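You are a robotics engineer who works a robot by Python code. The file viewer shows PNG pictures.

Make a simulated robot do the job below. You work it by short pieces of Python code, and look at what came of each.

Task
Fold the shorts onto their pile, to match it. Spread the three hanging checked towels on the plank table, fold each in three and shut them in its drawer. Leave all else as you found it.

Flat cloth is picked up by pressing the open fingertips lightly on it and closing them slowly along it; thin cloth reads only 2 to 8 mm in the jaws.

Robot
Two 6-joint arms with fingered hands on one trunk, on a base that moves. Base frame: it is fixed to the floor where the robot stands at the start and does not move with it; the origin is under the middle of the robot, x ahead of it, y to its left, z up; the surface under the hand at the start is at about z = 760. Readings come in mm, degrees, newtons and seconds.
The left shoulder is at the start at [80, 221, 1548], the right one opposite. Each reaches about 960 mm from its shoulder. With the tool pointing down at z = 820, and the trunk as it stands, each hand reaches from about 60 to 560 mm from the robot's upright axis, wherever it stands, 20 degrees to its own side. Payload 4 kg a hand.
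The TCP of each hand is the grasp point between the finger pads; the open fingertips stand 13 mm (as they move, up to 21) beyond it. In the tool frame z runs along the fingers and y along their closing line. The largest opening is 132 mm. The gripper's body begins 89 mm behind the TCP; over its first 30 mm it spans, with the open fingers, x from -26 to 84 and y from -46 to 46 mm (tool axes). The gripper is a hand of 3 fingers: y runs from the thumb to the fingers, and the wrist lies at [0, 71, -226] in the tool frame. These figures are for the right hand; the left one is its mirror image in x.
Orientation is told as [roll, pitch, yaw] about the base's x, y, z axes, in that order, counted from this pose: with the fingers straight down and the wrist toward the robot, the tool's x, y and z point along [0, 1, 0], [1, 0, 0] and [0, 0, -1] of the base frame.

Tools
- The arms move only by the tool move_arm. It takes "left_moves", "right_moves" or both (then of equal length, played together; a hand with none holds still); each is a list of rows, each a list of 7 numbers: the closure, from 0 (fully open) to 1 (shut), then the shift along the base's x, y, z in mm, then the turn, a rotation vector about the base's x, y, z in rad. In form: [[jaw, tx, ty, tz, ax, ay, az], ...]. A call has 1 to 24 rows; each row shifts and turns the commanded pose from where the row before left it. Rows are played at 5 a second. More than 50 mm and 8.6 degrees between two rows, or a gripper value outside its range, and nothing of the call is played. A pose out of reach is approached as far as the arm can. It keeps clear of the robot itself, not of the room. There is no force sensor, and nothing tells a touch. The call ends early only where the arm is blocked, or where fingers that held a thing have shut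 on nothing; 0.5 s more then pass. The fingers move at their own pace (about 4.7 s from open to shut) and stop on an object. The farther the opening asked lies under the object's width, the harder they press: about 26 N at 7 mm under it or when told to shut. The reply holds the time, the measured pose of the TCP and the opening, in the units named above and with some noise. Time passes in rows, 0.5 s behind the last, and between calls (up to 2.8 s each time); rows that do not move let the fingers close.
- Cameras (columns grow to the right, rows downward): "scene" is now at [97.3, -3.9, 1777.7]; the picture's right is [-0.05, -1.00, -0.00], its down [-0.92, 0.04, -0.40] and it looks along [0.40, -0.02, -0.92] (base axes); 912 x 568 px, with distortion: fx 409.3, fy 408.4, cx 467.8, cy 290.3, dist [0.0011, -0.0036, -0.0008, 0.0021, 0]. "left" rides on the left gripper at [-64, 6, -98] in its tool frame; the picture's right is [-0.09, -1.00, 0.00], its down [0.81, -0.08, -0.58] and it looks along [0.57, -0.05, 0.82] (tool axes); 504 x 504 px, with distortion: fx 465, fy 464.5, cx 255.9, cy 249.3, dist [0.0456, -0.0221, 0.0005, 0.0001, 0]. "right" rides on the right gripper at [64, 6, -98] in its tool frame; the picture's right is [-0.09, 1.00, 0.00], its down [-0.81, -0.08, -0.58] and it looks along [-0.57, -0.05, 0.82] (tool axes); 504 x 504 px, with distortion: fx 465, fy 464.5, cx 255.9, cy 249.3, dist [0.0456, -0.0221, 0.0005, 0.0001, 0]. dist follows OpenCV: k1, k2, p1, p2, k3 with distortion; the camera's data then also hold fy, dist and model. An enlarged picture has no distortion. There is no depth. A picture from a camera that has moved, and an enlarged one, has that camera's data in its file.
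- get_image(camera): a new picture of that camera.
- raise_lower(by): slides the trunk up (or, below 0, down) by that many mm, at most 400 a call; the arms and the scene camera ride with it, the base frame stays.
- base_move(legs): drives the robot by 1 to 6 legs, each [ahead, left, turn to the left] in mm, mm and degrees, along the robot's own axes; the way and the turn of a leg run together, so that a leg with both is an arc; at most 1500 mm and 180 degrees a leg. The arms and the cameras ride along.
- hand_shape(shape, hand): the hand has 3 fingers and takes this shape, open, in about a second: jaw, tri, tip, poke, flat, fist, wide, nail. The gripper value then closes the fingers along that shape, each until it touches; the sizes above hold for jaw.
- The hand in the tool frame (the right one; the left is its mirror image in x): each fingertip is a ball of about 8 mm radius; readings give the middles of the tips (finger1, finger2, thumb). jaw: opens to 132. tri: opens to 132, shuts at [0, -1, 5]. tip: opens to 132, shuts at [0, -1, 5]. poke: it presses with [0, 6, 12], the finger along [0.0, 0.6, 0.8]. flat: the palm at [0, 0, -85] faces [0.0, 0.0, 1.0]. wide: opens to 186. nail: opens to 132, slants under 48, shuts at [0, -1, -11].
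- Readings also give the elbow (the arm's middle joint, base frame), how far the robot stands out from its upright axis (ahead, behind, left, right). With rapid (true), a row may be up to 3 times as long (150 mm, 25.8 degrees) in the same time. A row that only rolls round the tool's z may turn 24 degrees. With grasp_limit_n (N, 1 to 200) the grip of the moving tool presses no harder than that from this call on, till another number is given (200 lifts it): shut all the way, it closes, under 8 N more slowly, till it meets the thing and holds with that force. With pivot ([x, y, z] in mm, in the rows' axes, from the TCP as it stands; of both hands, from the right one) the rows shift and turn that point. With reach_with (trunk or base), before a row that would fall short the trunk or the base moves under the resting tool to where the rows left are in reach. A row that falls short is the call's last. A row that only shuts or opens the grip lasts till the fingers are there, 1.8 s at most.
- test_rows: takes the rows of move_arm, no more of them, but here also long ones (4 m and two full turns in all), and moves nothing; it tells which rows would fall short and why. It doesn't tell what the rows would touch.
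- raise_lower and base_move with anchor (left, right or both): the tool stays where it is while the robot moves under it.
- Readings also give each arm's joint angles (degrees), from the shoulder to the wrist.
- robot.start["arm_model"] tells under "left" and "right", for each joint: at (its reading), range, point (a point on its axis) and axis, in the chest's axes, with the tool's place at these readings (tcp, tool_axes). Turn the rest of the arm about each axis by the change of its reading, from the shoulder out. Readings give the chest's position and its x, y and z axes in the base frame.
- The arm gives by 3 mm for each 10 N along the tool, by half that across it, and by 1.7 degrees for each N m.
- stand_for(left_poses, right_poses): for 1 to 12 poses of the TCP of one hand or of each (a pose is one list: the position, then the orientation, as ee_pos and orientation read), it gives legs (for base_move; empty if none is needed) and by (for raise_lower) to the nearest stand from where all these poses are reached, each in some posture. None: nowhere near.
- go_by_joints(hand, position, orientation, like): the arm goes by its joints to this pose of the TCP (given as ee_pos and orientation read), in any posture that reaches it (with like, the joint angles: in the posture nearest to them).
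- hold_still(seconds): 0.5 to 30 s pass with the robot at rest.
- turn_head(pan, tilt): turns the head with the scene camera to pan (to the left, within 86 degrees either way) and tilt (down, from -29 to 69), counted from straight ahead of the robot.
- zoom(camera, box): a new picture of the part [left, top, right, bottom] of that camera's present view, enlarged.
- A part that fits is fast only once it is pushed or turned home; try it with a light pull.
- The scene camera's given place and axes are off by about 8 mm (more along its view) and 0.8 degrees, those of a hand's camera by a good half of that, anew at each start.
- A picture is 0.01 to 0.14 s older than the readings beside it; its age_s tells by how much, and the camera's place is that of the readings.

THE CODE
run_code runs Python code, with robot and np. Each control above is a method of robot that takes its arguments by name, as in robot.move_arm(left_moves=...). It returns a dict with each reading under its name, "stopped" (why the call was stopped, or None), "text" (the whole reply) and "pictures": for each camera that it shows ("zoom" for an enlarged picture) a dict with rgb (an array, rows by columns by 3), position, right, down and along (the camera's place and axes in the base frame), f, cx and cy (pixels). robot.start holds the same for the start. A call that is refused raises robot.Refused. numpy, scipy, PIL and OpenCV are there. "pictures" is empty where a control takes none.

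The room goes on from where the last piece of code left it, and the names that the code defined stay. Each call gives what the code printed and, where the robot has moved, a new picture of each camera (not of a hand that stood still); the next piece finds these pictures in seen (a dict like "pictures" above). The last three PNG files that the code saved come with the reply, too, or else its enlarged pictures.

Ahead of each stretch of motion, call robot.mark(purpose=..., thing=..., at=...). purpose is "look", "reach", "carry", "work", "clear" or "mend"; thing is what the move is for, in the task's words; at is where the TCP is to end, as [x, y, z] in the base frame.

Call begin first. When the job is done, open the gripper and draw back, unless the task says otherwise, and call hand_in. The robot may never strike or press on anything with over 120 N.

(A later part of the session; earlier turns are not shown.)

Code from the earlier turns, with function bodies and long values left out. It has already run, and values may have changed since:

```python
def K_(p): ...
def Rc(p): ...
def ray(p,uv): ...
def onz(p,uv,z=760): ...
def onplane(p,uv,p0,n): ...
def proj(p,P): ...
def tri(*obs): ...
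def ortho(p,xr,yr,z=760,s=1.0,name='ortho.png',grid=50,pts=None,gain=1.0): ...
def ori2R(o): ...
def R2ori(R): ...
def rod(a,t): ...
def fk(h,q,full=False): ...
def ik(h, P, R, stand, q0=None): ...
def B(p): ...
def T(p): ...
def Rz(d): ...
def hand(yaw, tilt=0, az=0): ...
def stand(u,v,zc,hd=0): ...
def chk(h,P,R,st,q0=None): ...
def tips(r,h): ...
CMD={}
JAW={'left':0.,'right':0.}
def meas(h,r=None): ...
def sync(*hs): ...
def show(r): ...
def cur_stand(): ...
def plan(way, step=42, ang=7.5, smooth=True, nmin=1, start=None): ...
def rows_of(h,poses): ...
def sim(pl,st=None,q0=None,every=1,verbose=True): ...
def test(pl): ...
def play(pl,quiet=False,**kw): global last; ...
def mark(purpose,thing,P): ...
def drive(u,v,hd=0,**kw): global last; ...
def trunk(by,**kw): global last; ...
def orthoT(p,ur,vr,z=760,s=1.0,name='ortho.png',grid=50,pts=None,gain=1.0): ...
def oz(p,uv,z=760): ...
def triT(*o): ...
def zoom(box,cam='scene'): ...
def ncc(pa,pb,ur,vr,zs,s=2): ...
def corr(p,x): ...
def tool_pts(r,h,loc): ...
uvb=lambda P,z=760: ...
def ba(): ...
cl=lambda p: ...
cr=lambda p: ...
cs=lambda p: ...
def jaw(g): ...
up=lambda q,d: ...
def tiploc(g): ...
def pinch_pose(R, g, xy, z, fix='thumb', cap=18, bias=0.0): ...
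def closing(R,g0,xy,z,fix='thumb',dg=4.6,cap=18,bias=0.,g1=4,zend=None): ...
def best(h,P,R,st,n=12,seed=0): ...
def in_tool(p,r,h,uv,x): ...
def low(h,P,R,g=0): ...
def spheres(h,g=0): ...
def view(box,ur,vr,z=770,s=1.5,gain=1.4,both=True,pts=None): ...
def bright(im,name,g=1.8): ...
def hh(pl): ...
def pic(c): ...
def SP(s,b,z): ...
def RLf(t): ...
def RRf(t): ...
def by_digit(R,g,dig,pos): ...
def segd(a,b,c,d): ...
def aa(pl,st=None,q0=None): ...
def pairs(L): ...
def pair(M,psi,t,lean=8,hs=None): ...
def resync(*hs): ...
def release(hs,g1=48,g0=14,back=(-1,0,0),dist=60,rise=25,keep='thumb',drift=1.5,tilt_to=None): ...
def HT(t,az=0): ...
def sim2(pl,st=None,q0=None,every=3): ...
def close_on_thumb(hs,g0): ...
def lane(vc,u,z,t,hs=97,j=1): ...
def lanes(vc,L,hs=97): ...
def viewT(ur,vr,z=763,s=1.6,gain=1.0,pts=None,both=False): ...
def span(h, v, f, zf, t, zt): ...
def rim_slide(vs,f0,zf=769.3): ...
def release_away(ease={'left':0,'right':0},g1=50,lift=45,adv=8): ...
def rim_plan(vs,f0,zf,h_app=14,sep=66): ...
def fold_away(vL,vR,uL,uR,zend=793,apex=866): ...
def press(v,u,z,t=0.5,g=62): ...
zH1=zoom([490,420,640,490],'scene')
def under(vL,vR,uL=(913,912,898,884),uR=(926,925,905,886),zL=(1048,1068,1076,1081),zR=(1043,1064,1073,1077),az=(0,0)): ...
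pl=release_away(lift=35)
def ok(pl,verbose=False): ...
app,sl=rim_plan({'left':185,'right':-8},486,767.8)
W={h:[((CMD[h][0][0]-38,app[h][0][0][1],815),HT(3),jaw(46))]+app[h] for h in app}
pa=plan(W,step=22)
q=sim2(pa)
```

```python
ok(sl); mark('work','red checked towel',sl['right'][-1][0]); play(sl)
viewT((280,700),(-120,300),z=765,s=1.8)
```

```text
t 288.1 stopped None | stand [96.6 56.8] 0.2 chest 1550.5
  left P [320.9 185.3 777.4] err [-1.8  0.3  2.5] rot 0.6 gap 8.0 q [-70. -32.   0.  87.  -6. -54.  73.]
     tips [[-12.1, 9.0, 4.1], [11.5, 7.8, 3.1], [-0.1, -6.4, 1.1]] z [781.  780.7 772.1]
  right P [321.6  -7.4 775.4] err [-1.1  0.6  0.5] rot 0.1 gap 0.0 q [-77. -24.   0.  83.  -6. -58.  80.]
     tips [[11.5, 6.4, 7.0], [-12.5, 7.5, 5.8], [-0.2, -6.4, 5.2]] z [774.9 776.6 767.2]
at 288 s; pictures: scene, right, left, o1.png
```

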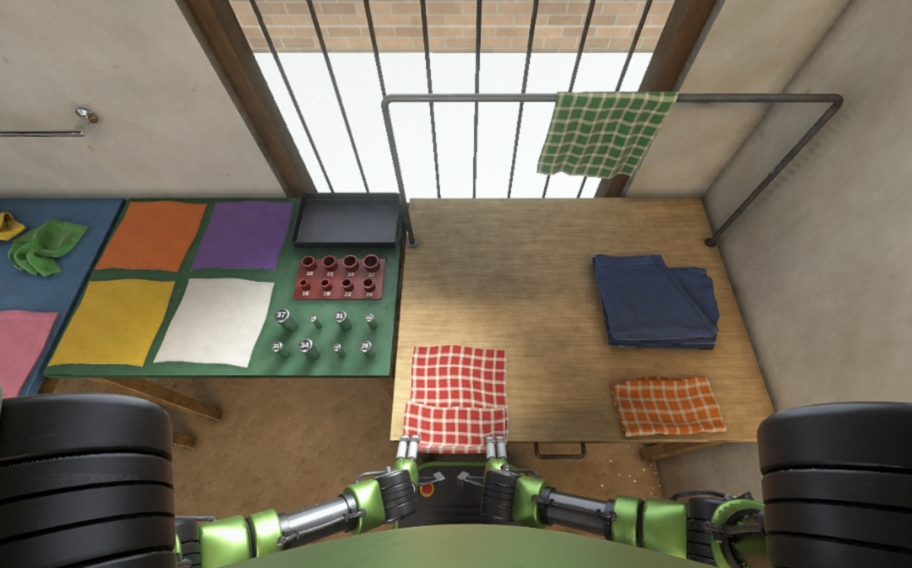

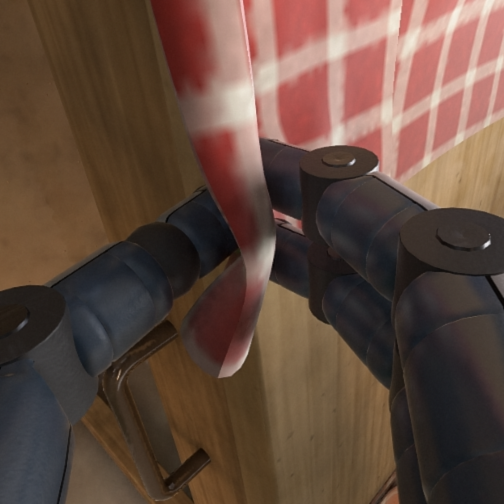

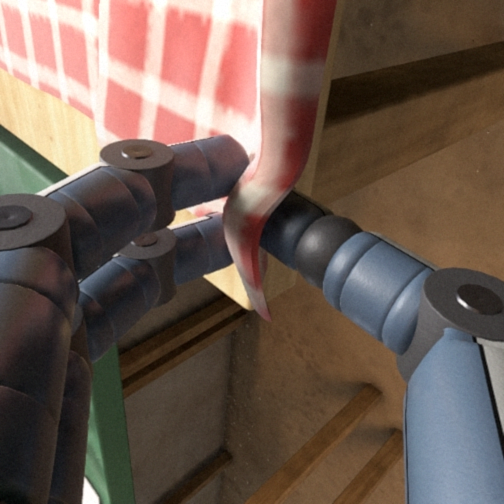

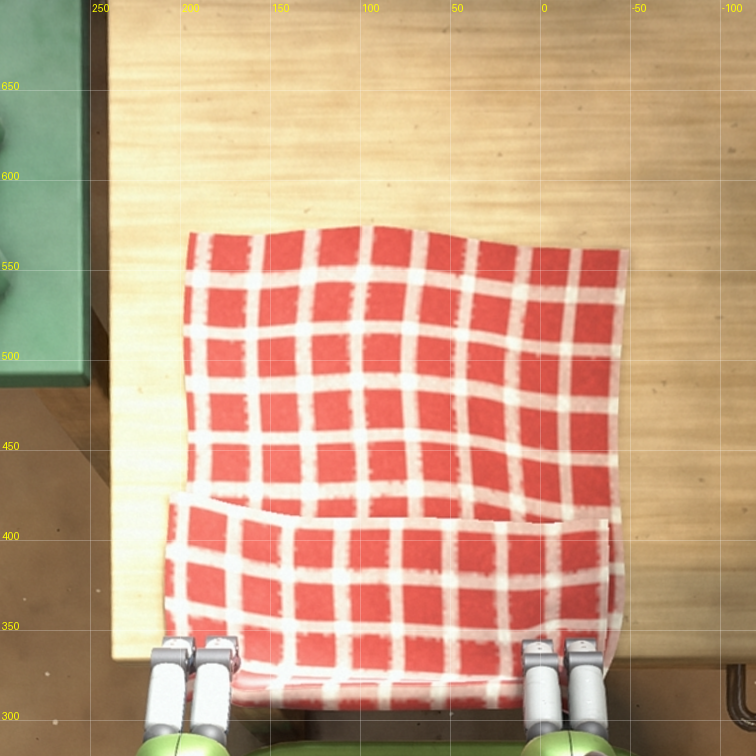

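```python
pl=fold_away(172,-21,525,512); print(len(pl['left']),hh(pl)); ok(pl)
mark('work','red checked towel',pl['right'][-1][0]); play(pl)
viewT((320,700),(-120,300),z=768,s=1.8)
```

```text
13 23
t 291.7 stopped None | stand [96.6 56.8] 0.2 chest 1550.5
  left P [522.8 171.7 795.6] err [-2.2 -0.3  2.6] rot 0.3 gap 6.8 q [ -14.   19.    0.   44.   10. -105.   12.]
     tips [[-12.1, 9.0, 4.1], [12.4, 7.4, 3.4], [-0.1, -6.4, 1.1]] z [791.  791.6 794.9]
  right P [510.9 -20.2 794.3] err [-1.1  0.8  1.3] rot 0.3 gap 0.0 q [ -19.   19.    0.   43.   14. -104.   17.]
     tips [[12.1, 5.7, 6.9], [-12.5, 7.5, 5.8], [-0.4, -4.3, 4.6]] z [787.1 787.9 790. ]
at 292 s; pictures: scene, right, left, o1.png
```

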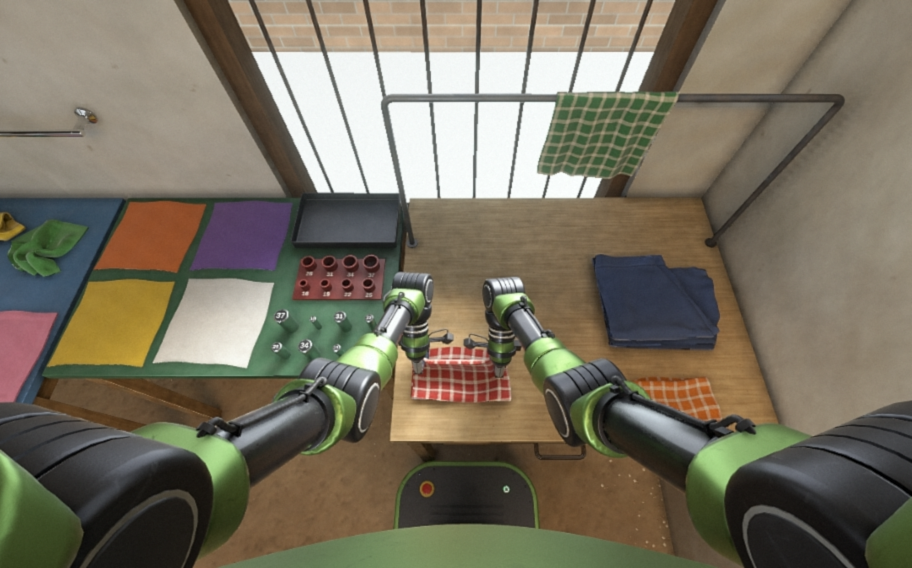

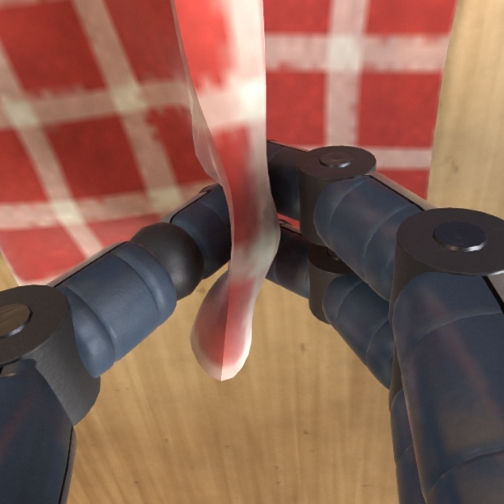

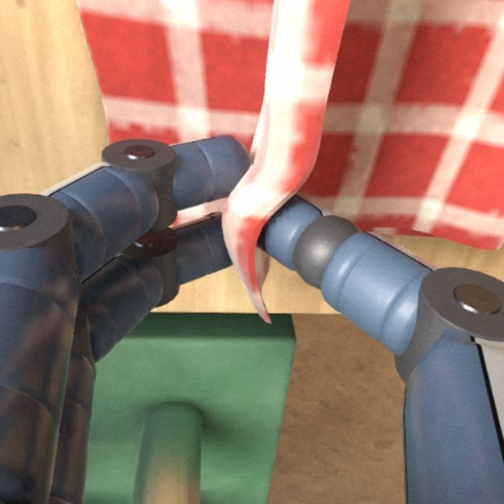

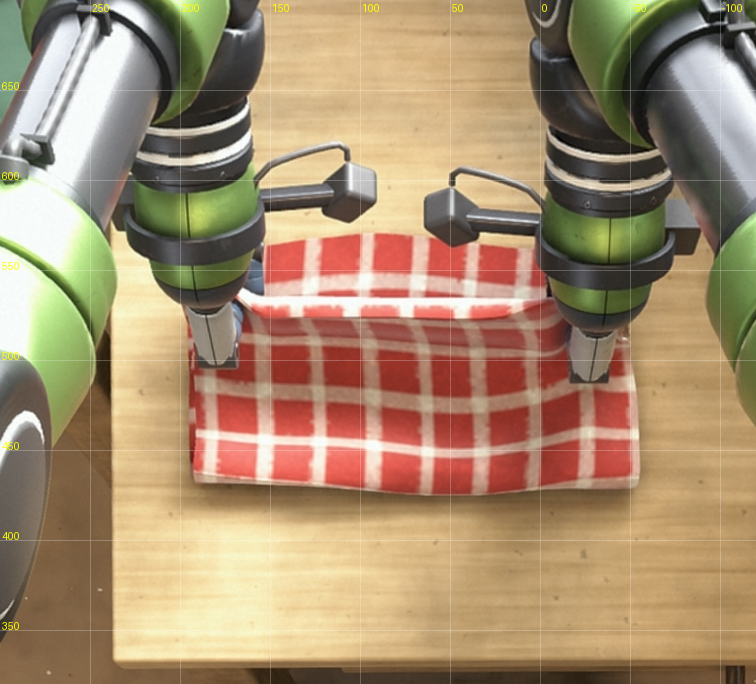

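```python
resync(); pl=release_away(lift=30)
for h in pl:
    e=pl[h][-1]; pl[h]+=[(e[0]+[2,0,22],HT(2),e[2])]
ok(pl)
mark('clear','red checked towel',pl['right'][-1][0]); play(pl)
viewT((320,700),(-120,300),z=768,s=1.8)
```

```text
t 295.5 stopped None | stand [96.6 56.8] 0.2 chest 1550.4
  left P [554.7 172.3 845.5] err [-1.2  0.6 -0.4] rot 0.1 gap 49.0 q [ -13.   14.    0.   61.    9. -112.   14.]
     tips [[-12.1, 33.5, 5.1], [11.9, 33.5, 5.7], [0.6, -34.6, 4.4]] z [841.6 841.  839.9]
  right P [543.2 -21.  843.7] err [-0.8 -0.8 -0.9] rot 0.2 gap 48.8 q [ -18.   14.    0.   61.   12. -111.   19.]
     tips [[11.7, 33.0, 4.7], [-11.9, 32.6, 5.4], [-0.7, -34.1, 4.2]] z [840.2 839.4 838.3]
at 295 s; pictures: scene, right, left, o1.png
```

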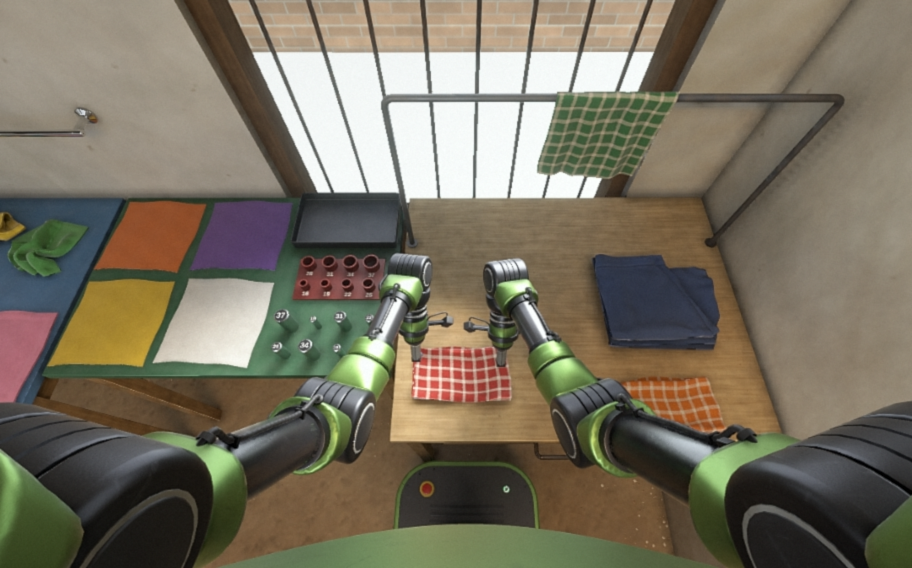

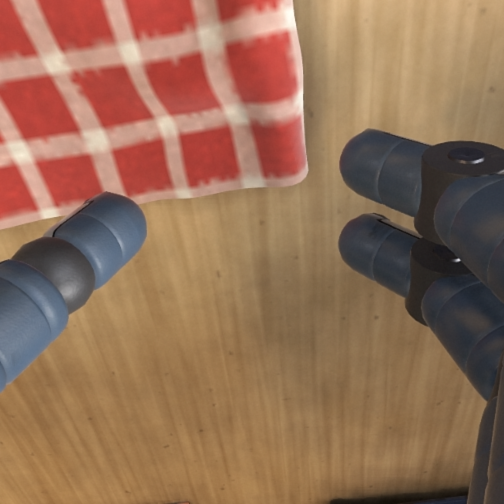

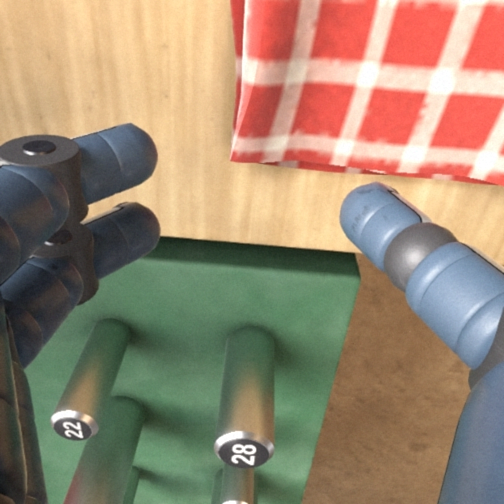

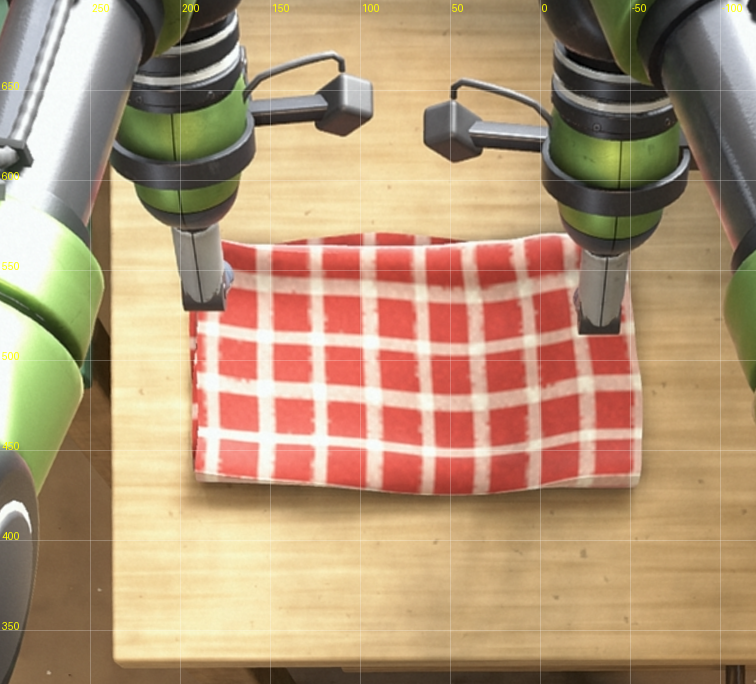

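```python
W={'left':[press(168,520,812),press(166,502,784),press(166,502,769.8)],'right':[press(-25,516,812),press(-27,501,784),press(-27,501,769.8)]}
p1=plan(W,step=22); st={h:p1[h][-1] for h in p1}
p2=plan({h:[(st[h][0]+d,st[h][1],st[h][2]) for d in([-80,37,0],)] for h in st},step=18,start=st)
e={h:p2[h][-1] for h in p2}
p3=plan({h:[up(e[h],14),(e[h][0]+[12,0,75],HT(10),e[h][2])] for h in e},step=26,start=e)
full={h:p1[h]+[p1[h][-1]]+p2[h]+[p2[h][-1]]+p3[h] for h in p1}; print(len(full['left']),hh(full)); ok(full)
mark('carry','red checked towel',p2['right'][-1][0]); play(full)
viewT((300,700),(-360,300),z=768,s=1.3)
```

```text
15 23
t 299.9 stopped None | stand [96.6 56.8] 0.2 chest 1550.4
  left P [421.5 203.5 849.3] err [ 0.1  0.5 -0.1] rot 0.3 gap 62.3 q [ -15.  -13.    0.   94.    8. -110.   16.]
     tips [[-11.9, 38.5, 5.5], [12.7, 39.3, 4.9], [0.2, -41.4, 4.3]] z [850.7 851.4 837.7]
  right P [420.4   9.5 848.3] err [ 0.  -0.5 -1.1] rot 0.2 gap 61.9 q [ -32.   -7.    0.   88.   16. -106.   33.]
     tips [[12.0, 38.7, 5.3], [-11.3, 37.3, 4.7], [-0.6, -40.8, 4.9]] z [849.9 850.2 836.3]
at 300 s; pictures: scene, right, left, o1.png
```

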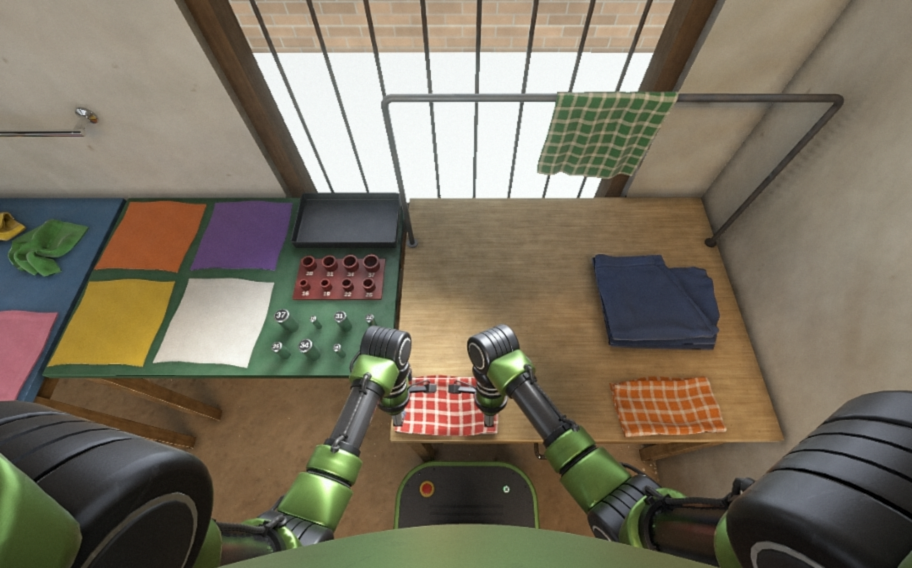

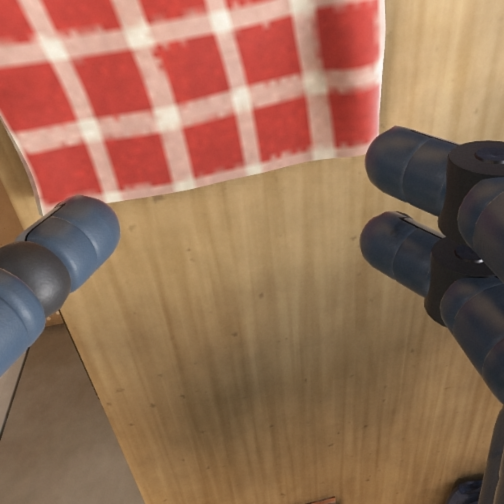

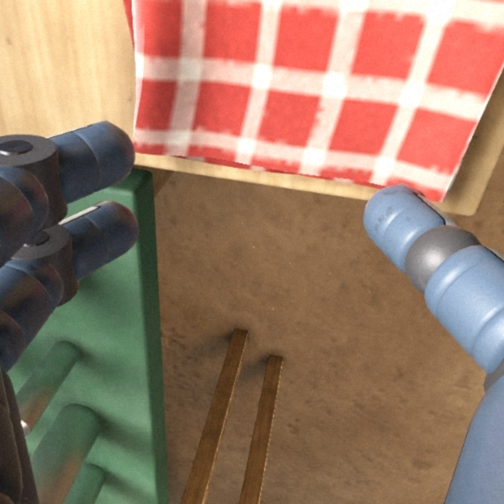

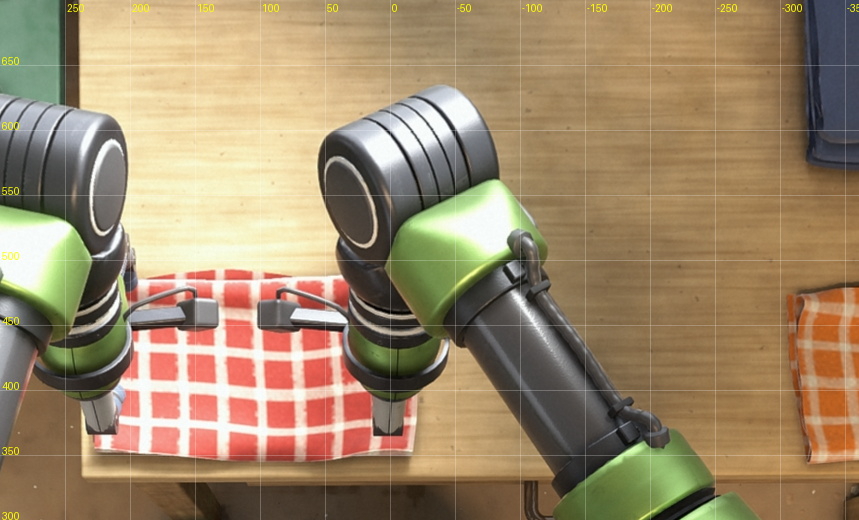

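```python
gA=zoom([525,125,675,195],'scene')
mark('reach','green checked towel',(775,-318,1010))
drive(112,-188)
```

```text
t 302.4 stopped None | stand [ 110.  -188.9] -0.4 chest 1550.4
  left P [435.7 -45.8 849. ] err [0. 0. 0.] rot 0.0 gap 62.3 q [ -15.  -13.    0.   94.    8. -109.   16.]
     tips [[-11.9, 38.5, 5.5], [12.7, 39.3, 4.9], [0.2, -41.4, 4.3]] z [850.4 851.1 837.4]
  right P [ 433.9 -240.   847.8] err [0. 0. 0.] rot 0.0 gap 61.9 q [ -32.   -7.    0.   88.   16. -106.   33.]
     tips [[12.0, 38.7, 5.3], [-11.3, 37.3, 4.7], [-0.6, -40.8, 4.9]] z [849.4 849.7 835.8]
at 302 s; pictures: scene, right, left, 416_zoom.png
```

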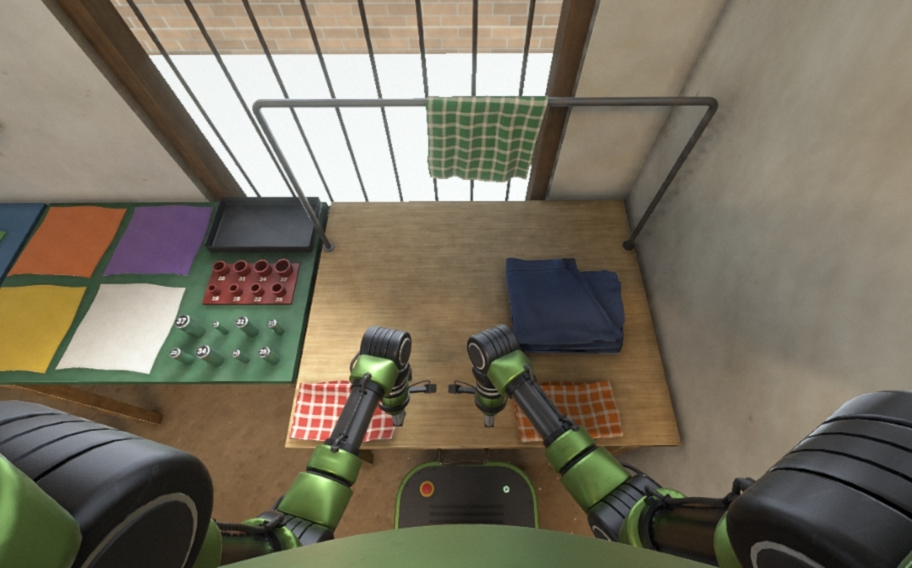

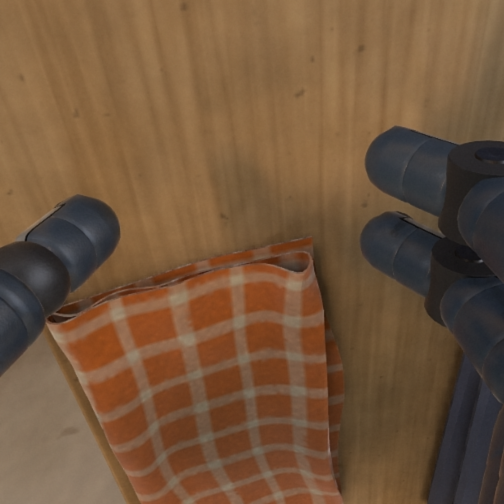

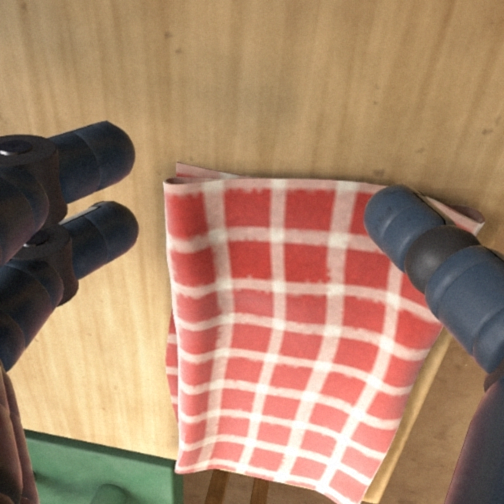

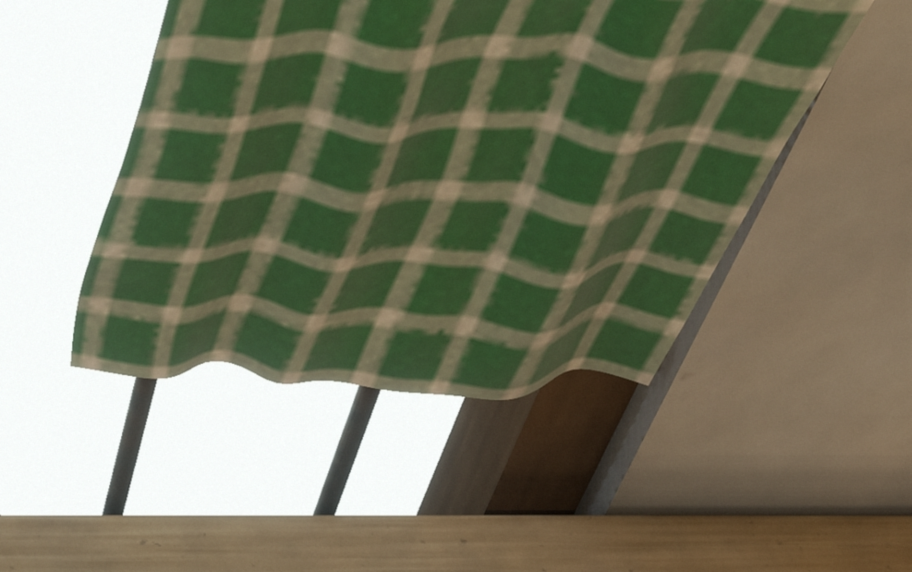

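```python
gB=zoom([420,130,570,200],'scene')
zH2=zoom([390,425,540,495],'scene')
```

```text
at 302 s; pictures: 419_zoom.png, 420_zoom.png
```

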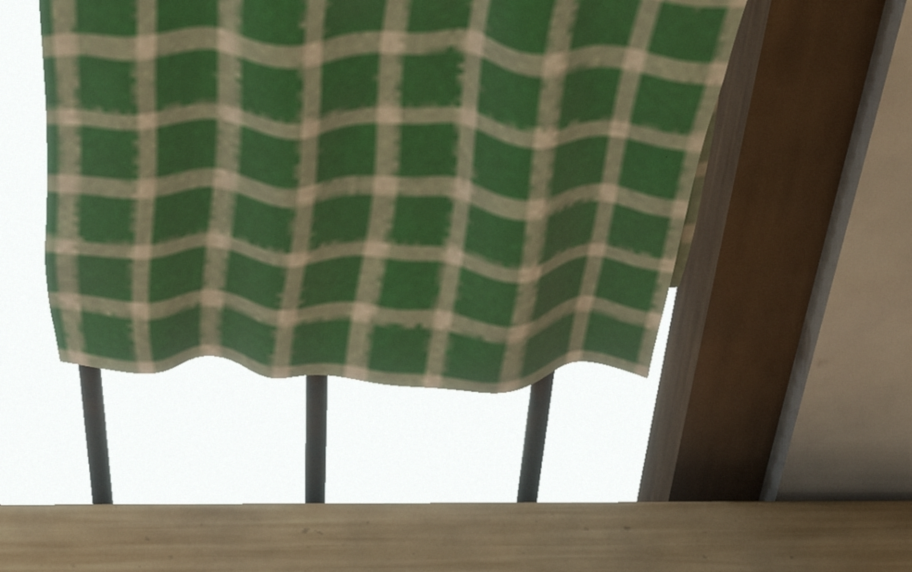

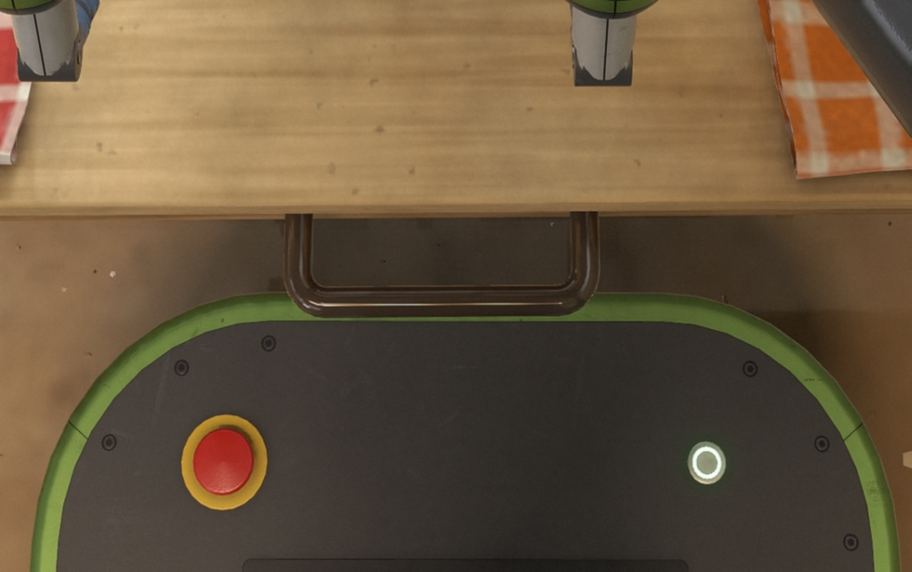

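```python
A_,B_=cs(gA),cs(gB)
print('L',triT((A_,(71,366)),(B_,(61,361))),'R',triT((A_,(650,386)),(B_,(648,378))))
H1,H2=cs(zH1),cs(zH2)
print('handle L',triT((H1,(281,260)),(H2,(298,263))),'R',triT((H1,(567,260)),(H2,(586,262))),'mid',triT((H1,(425,298)),(H2,(442,302))))
for uv in [(61,361),(85,365),(110,369),(140,373),(540,376),(560,366),(580,361),(600,363),(625,370),(648,378)]:
    print(uv,np.round(oz(B_,uv,1064-7*(uv[0]-61)/587)))
W={'left':[((560,-95,930),HT(42),jaw(52)),((775,-125,1010),HT(88),jaw(42))],'right':[((560,-289,930),HT(42),jaw(52)),((775,-318,1010),HT(88),jaw(42))]}
pl=plan(W); ok(pl); print(hh(pl))
play(pl,quiet=True)
trunk(-230,anchor='both')
```

```text
L (array([ 894.7, -107.6, 1066.6]), [0.1, 0.1]) R (array([ 893.8, -335.4, 1058.6]), [0.0, 0.0])
handle L (array([ 322.5, -123.2,  677.9]), [0.0, 0.0]) R (array([ 322.9, -243.5,  676.4]), [0.1, 0.1]) mid (array([ 308.1, -183.3,  672. ]), [0.3, 0.3])
(61, 361) [ 897. -107. 1064.]
(85, 365) [ 895. -117. 1064.]
(110, 369) [ 894. -126. 1063.]
(140, 373) [ 892. -138. 1063.]
(540, 376) [ 895. -293. 1058.]
(560, 366) [ 900. -302. 1058.]
(580, 361) [ 903. -310. 1058.]
(600, 363) [ 902. -317. 1058.]
(625, 370) [ 899. -327. 1057.]
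(648, 378) [ 895. -336. 1057.]
23
t 309.0 stopped None | stand [ 109.9 -188.7] -0.4 chest 1320.5
  left P [ 775.3 -123.9 1010.3] err [0. 0. 0.] rot 0.0 gap 42.2 q [-23.   6.   0. 114. -17. -75.  20.]
     tips [[-12.4, 29.2, 5.1], [12.2, 29.4, 5.7], [0.3, -30.0, 4.6]] z [1039.3 1039.5  980.2]
  right P [ 775.1 -317.3 1010.2] err [0. 0. 0.] rot 0.0 gap 42.6 q [-15.   3.   0. 117. -11. -74.  13.]
     tips [[11.7, 29.1, 5.5], [-12.2, 29.2, 4.8], [-0.4, -30.1, 4.0]] z [1039.1 1039.2  980. ]
at 309 s; pictures: scene, right, left
```

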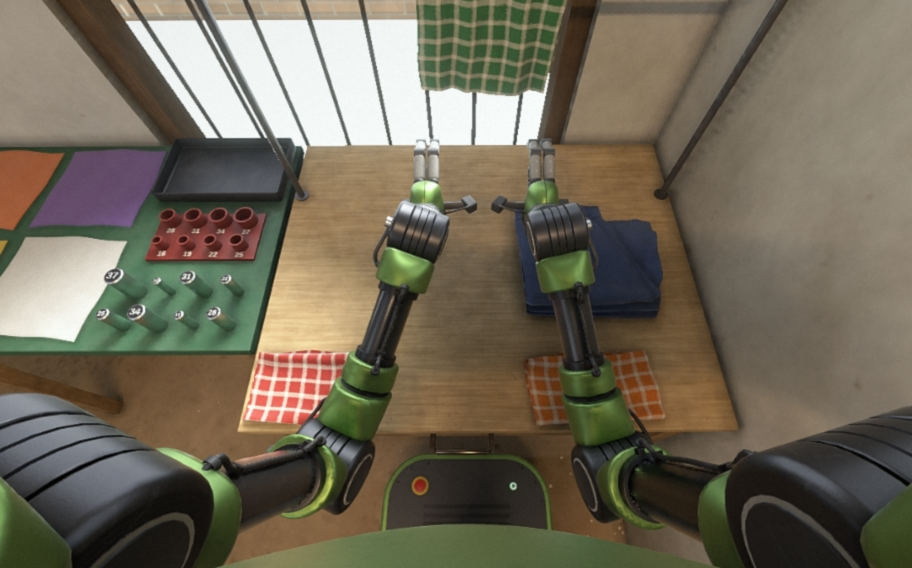

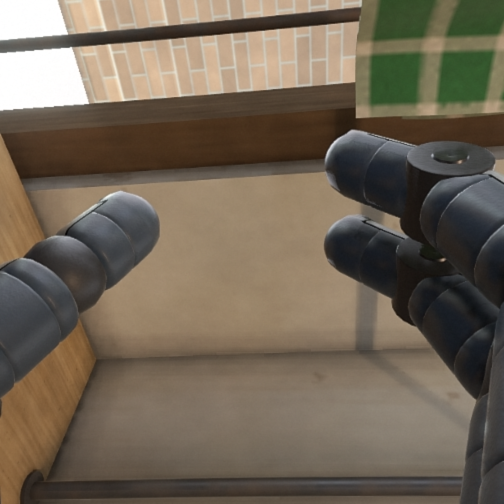

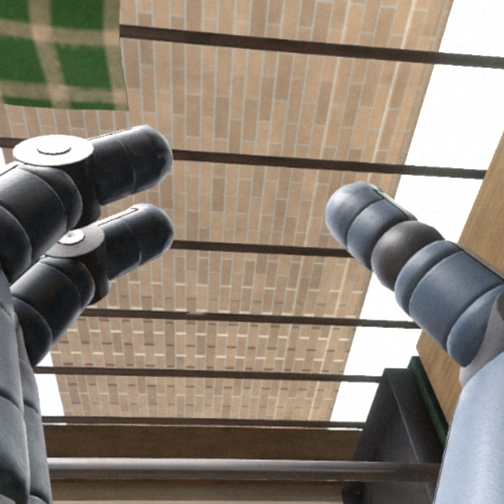

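```python
cL=triT((cl(seen['left']),(128,110)),(B_,(61,361))); cR=triT((cr(seen['right']),(356,118)),(B_,(648,378))); print(cL,cR)
assert abs(cL[0][0]-896)<5 and abs(cR[0][0]-895)<5 and abs(cL[0][2]-1065)<4 and abs(cR[0][2]-1058)<4
resync()
U=under(-125,-318,uL=(912,911,898,884),uR=(920,919,903,887),zL=(1049,1069,1077,1082),zR=(1041,1062,1071,1075))
p1=plan({h:U[h][:1] for h in U}); s1={h:p1[h][-1] for h in p1}
p2=plan({h:U[h][1:] for h in U},step=12,start=s1)
full={h:p1[h]+p2[h] for h in U}; print(len(full['left']),hh(full)); ok(full)
mark('reach','green checked towel',full['right'][-1][0]); play(full)
```

```text
(array([ 895.5, -107.2, 1065.6]), [0.4, 0.4]) (array([ 896.1, -336.2, 1055.9]), [0.3, 0.3])
12 23
t 311.9 stopped None | stand [ 109.9 -188.7] -0.4 chest 1320.5
  left P [ 863.5 -124.9 1103.7] err [-0.2  0.1 -0.7] rot 0.4 gap 42.2 q [-19.  15.   0.  92. -42. -30.  40.]
     tips [[-12.4, 29.2, 5.1], [12.2, 29.4, 5.7], [0.3, -30.0, 4.6]] z [1130.6 1131.1 1081.7]
  right P [ 866.9 -317.6 1096.6] err [ 0.2  0.4 -0.8] rot 0.3 gap 42.6 q [-12.  13.   0.  94. -30. -25.  28.]
     tips [[11.7, 29.1, 5.5], [-12.2, 29.2, 4.8], [-0.4, -30.1, 4.0]] z [1123.6 1123.3 1074.2]
at 312 s; pictures: scene, right, left
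```

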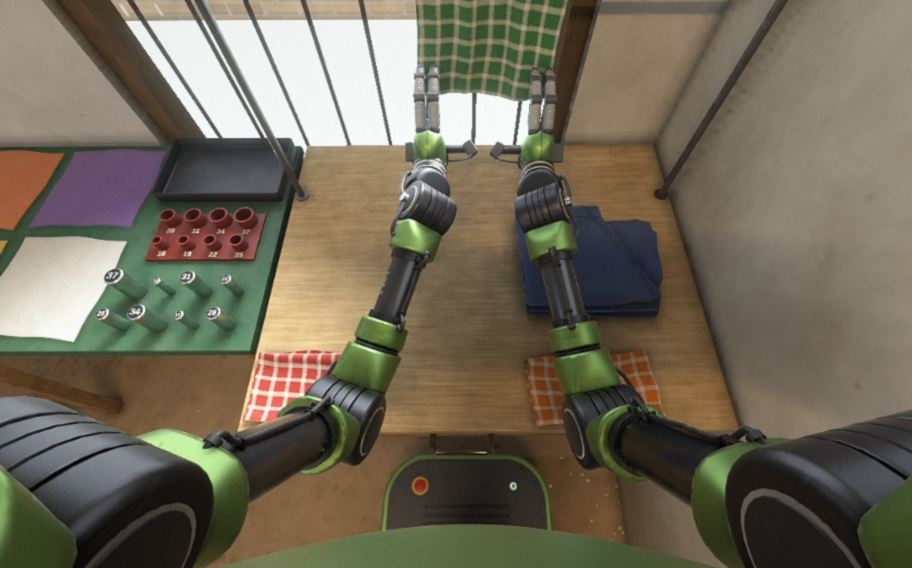

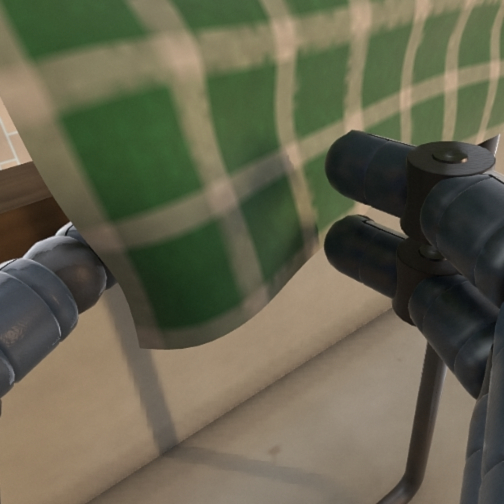

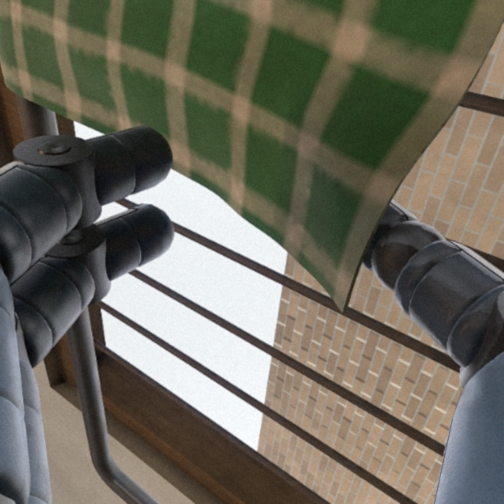

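```python
pl=close_on_thumb(['left','right'],42); play(pl)
```

```text
t 315.5 stopped None | stand [ 109.9 -188.7] -0.4 chest 1320.5
  left P [ 874.7 -124.3 1088.4] err [ 0.1  0.7 -0.4] rot 0.4 gap 5.3 q [-19.  16.   0.  88. -46. -27.  44.]
     tips [[-12.7, 6.3, 3.4], [12.1, 6.1, 3.8], [0.0, -3.9, -0.3]] z [1095.5 1095.6 1085. ]
  right P [ 877.8 -317.2 1081.7] err [ 0.3  0.8 -0.1] rot 0.3 gap 7.8 q [-12.  14.   0.  90. -33. -22.  32.]
     tips [[11.6, 7.1, 3.4], [-12.3, 7.0, 3.3], [-0.1, -2.8, -1.7]] z [1089.5 1089.3 1078.4]
at 316 s; pictures: scene, right, left
```

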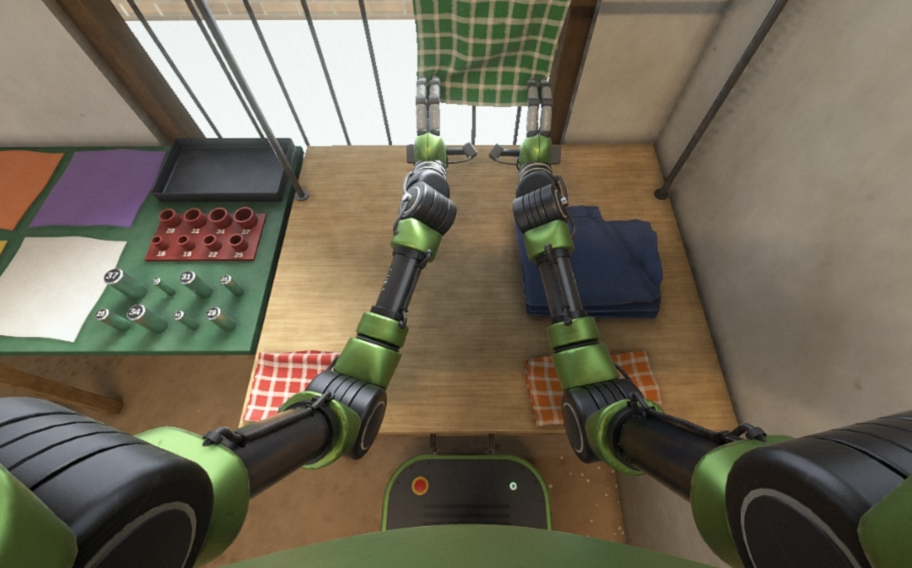

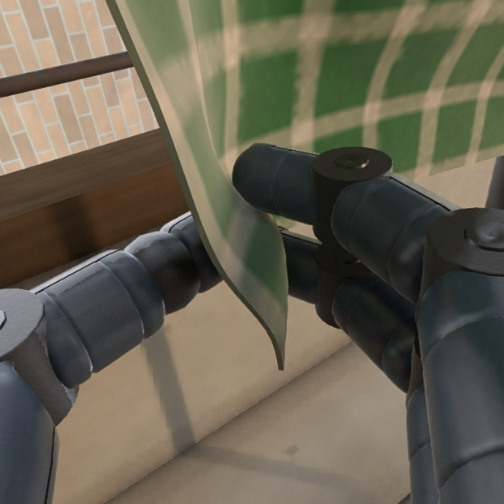

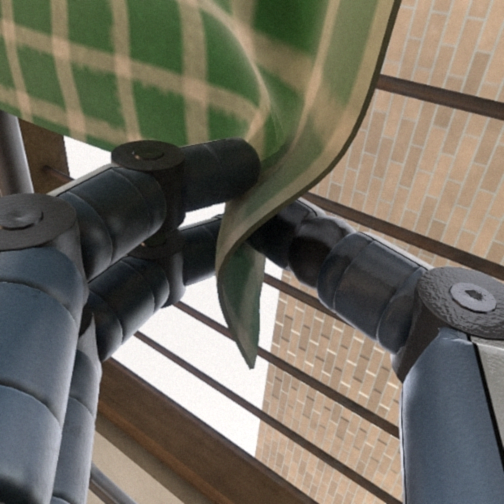

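```python
mark('carry','green checked towel',(615,-300,1255))
pl=plan(lanes(-221,[(770,1065,100)]),step=30); ok(pl); play(pl,quiet=True)
trunk(230)
pl=plan(lanes(-205,[(615,1255,86)]),step=30); ok(pl); play(pl)
```

```text
t 321.1 stopped None | stand [ 109.9 -188.7] -0.4 chest 1550.1
  left P [ 770.4 -122.9 1294.3] err [0. 0. 0.] rot 0.0 gap 5.3 q [-24.   4.   0. 118. -23. -66.  23.]
     tips [[-12.7, 6.3, 3.4], [12.1, 6.1, 3.8], [0.0, -3.9, -0.3]] z [1301.1 1301.  1290.4]
  right P [ 769.7 -317.6 1294.6] err [0. 0. 0.] rot 0.0 gap 7.2 q [-16.   1.   0. 121. -15. -64.  15.]
     tips [[11.6, 7.1, 3.4], [-12.3, 7.0, 3.3], [-0.1, -1.6, -0.1]] z [1302.2 1302.1 1293. ]
t 323.0 stopped None | stand [ 109.9 -188.7] -0.4 chest 1550.0
  left P [ 615.  -108.3 1256.5] err [-0.  -0.3  1.5] rot 0.2 gap 5.5 q [-34. -14.   0. 140. -24. -85.  28.]
     tips [[-12.7, 6.3, 3.4], [12.1, 6.1, 3.8], [0.0, -3.9, -0.3]] z [1262.5 1262.3 1252.6]
  right P [ 615.9 -302.1 1256.5] err [ 0.9 -0.1  1.5] rot 0.2 gap 7.0 q [-28. -16.   0. 141. -20. -83.  23.]
     tips [[11.6, 7.1, 3.4], [-12.3, 7.0, 3.3], [-0.1, -1.6, -0.1]] z [1263.4 1263.2 1254.9]
at 323 s; pictures: scene, right, left
```

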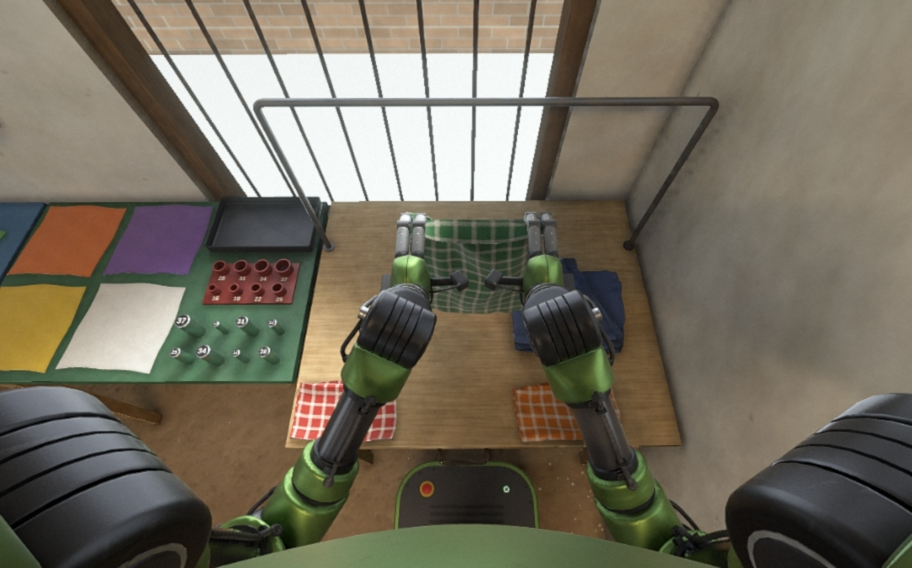

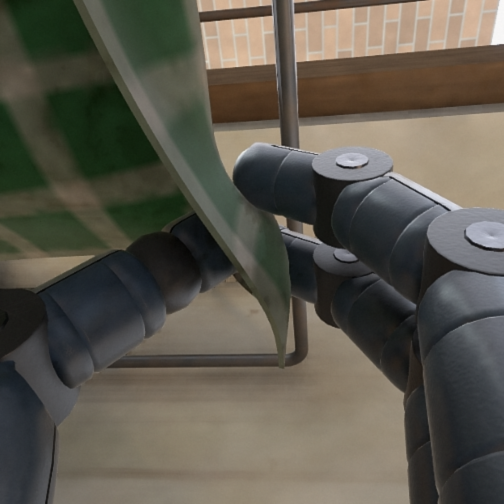

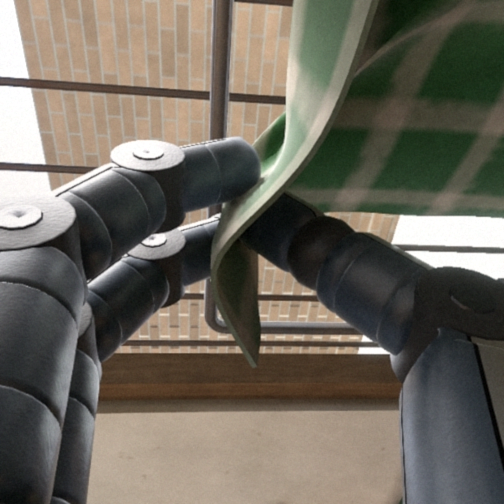

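```python
VC=-155
Wa={h:[lane(-165,685,1243,81)[h],lane(VC,773,1180,72)[h]] for h in('left','right')}
pa=plan(Wa,step=26); ok(pa)
mark('carry','green checked towel',(386,VC-97,781)); play(pa)
zG=zoom([380,200,540,300],'scene')
```

```text
t 328.7 stopped None | stand [ 109.9 -188.7] -0.4 chest 1550.0
  left P [ 773.8  -58.  1180.5] err [ 0.8 -0.   0.5] rot 0.3 gap 5.5 q [-13.   7.   0. 113.  -7. -88.  11.]
     tips [[-12.7, 6.3, 3.4], [12.1, 6.1, 3.8], [0.0, -3.0, -0.3]] z [1185.4 1185.2 1177.7]
  right P [ 774.8 -251.3 1180.4] err [1.8 0.7 0.4] rot 0.2 gap 7.0 q [-23.  10.   0. 108. -12. -88.  20.]
     tips [[11.6, 7.1, 3.4], [-12.3, 7.0, 3.3], [-0.1, -1.6, -0.1]] z [1186.1 1186.  1178.9]
at 329 s; pictures: scene, right, left, 438_zoom.png
```

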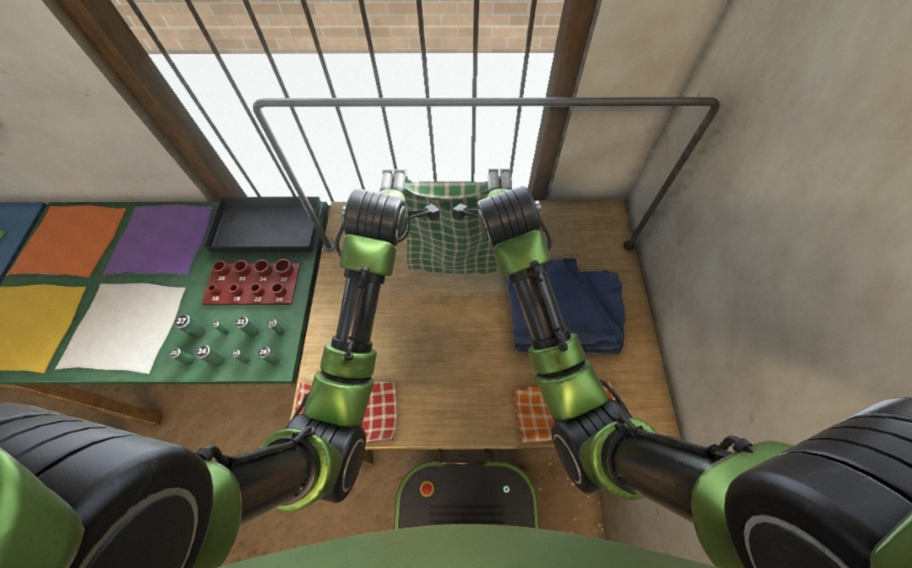

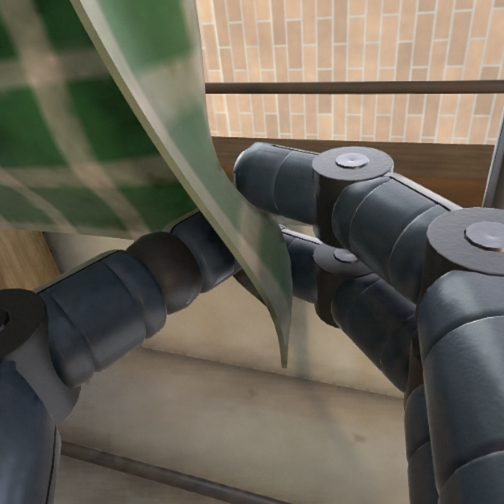

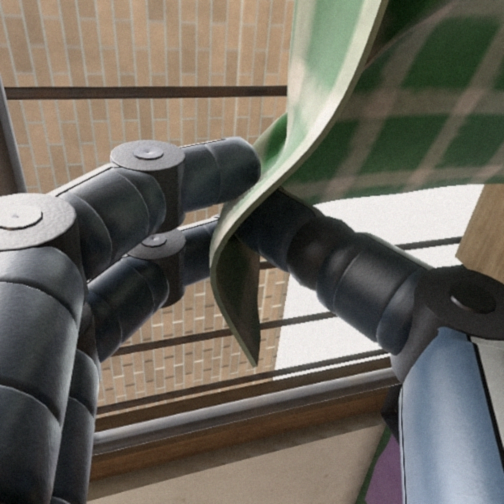

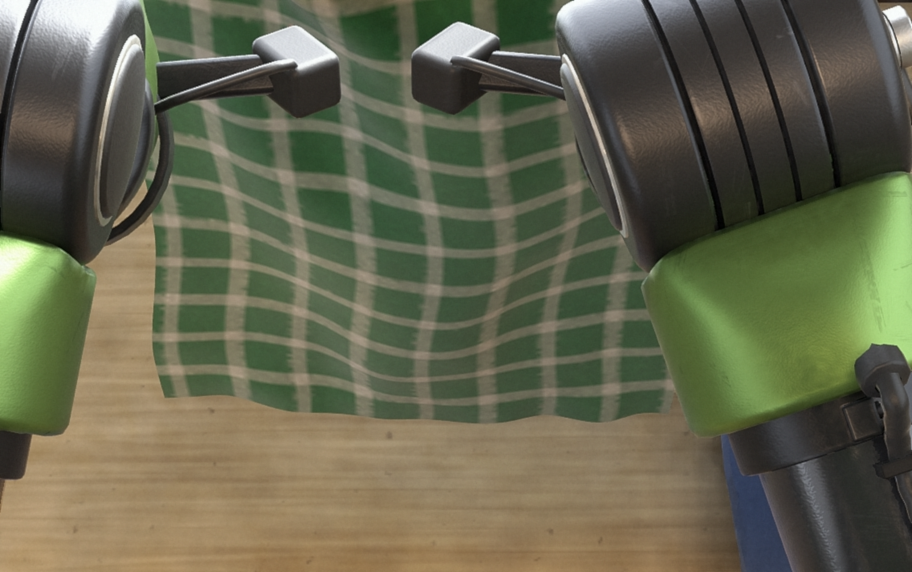

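```python
G=cs(zG); a=oz(G,(164,398),792); b=oz(G,(672,412),792); print(a,b)
vc0=(a[1]+b[1])/2; print(vc0)
dv=np.clip(-162-vc0,-12,12)
Wb={h:[lane(VC+dv,750,1140,70)[h],lane(-160+dv*.3,578,965,58)[h],lane(-162,428,818,47)[h],lane(-162,388,781,45)[h]] for h in('left','right')}
pb=plan(Wb,step=30); ok(pb); play(pb)
viewT((300,820),(-380,60),z=763,s=1.6)
```

```text
[806.3 -28.6 792. ] [ 798.5 -281.1  792. ]
-154.84203267874494
t 335.8 stopped None | stand [ 109.9 -188.7] -0.4 chest 1550.0
  left P [387.9 -65.9 782. ] err [-0.1 -0.9  1. ] rot 0.1 gap 5.5 q [-48. -28.   0.  87.  -4. -56.  50.]
     tips [[-12.7, 6.3, 3.4], [12.1, 6.1, 3.8], [0.0, -3.0, -0.3]] z [784.1 783.6 780.1]
  right P [ 389.2 -259.1  782. ] err [ 1.2 -0.1  1. ] rot 0.2 gap 6.3 q [-59. -22.   0.  84.  -5. -59.  61.]
     tips [[12.0, 6.7, 3.6], [-12.3, 7.0, 3.3], [-0.1, -1.6, -0.1]] z [784.2 784.6 780.9]
at 336 s; pictures: scene, right, left, o1.png
```

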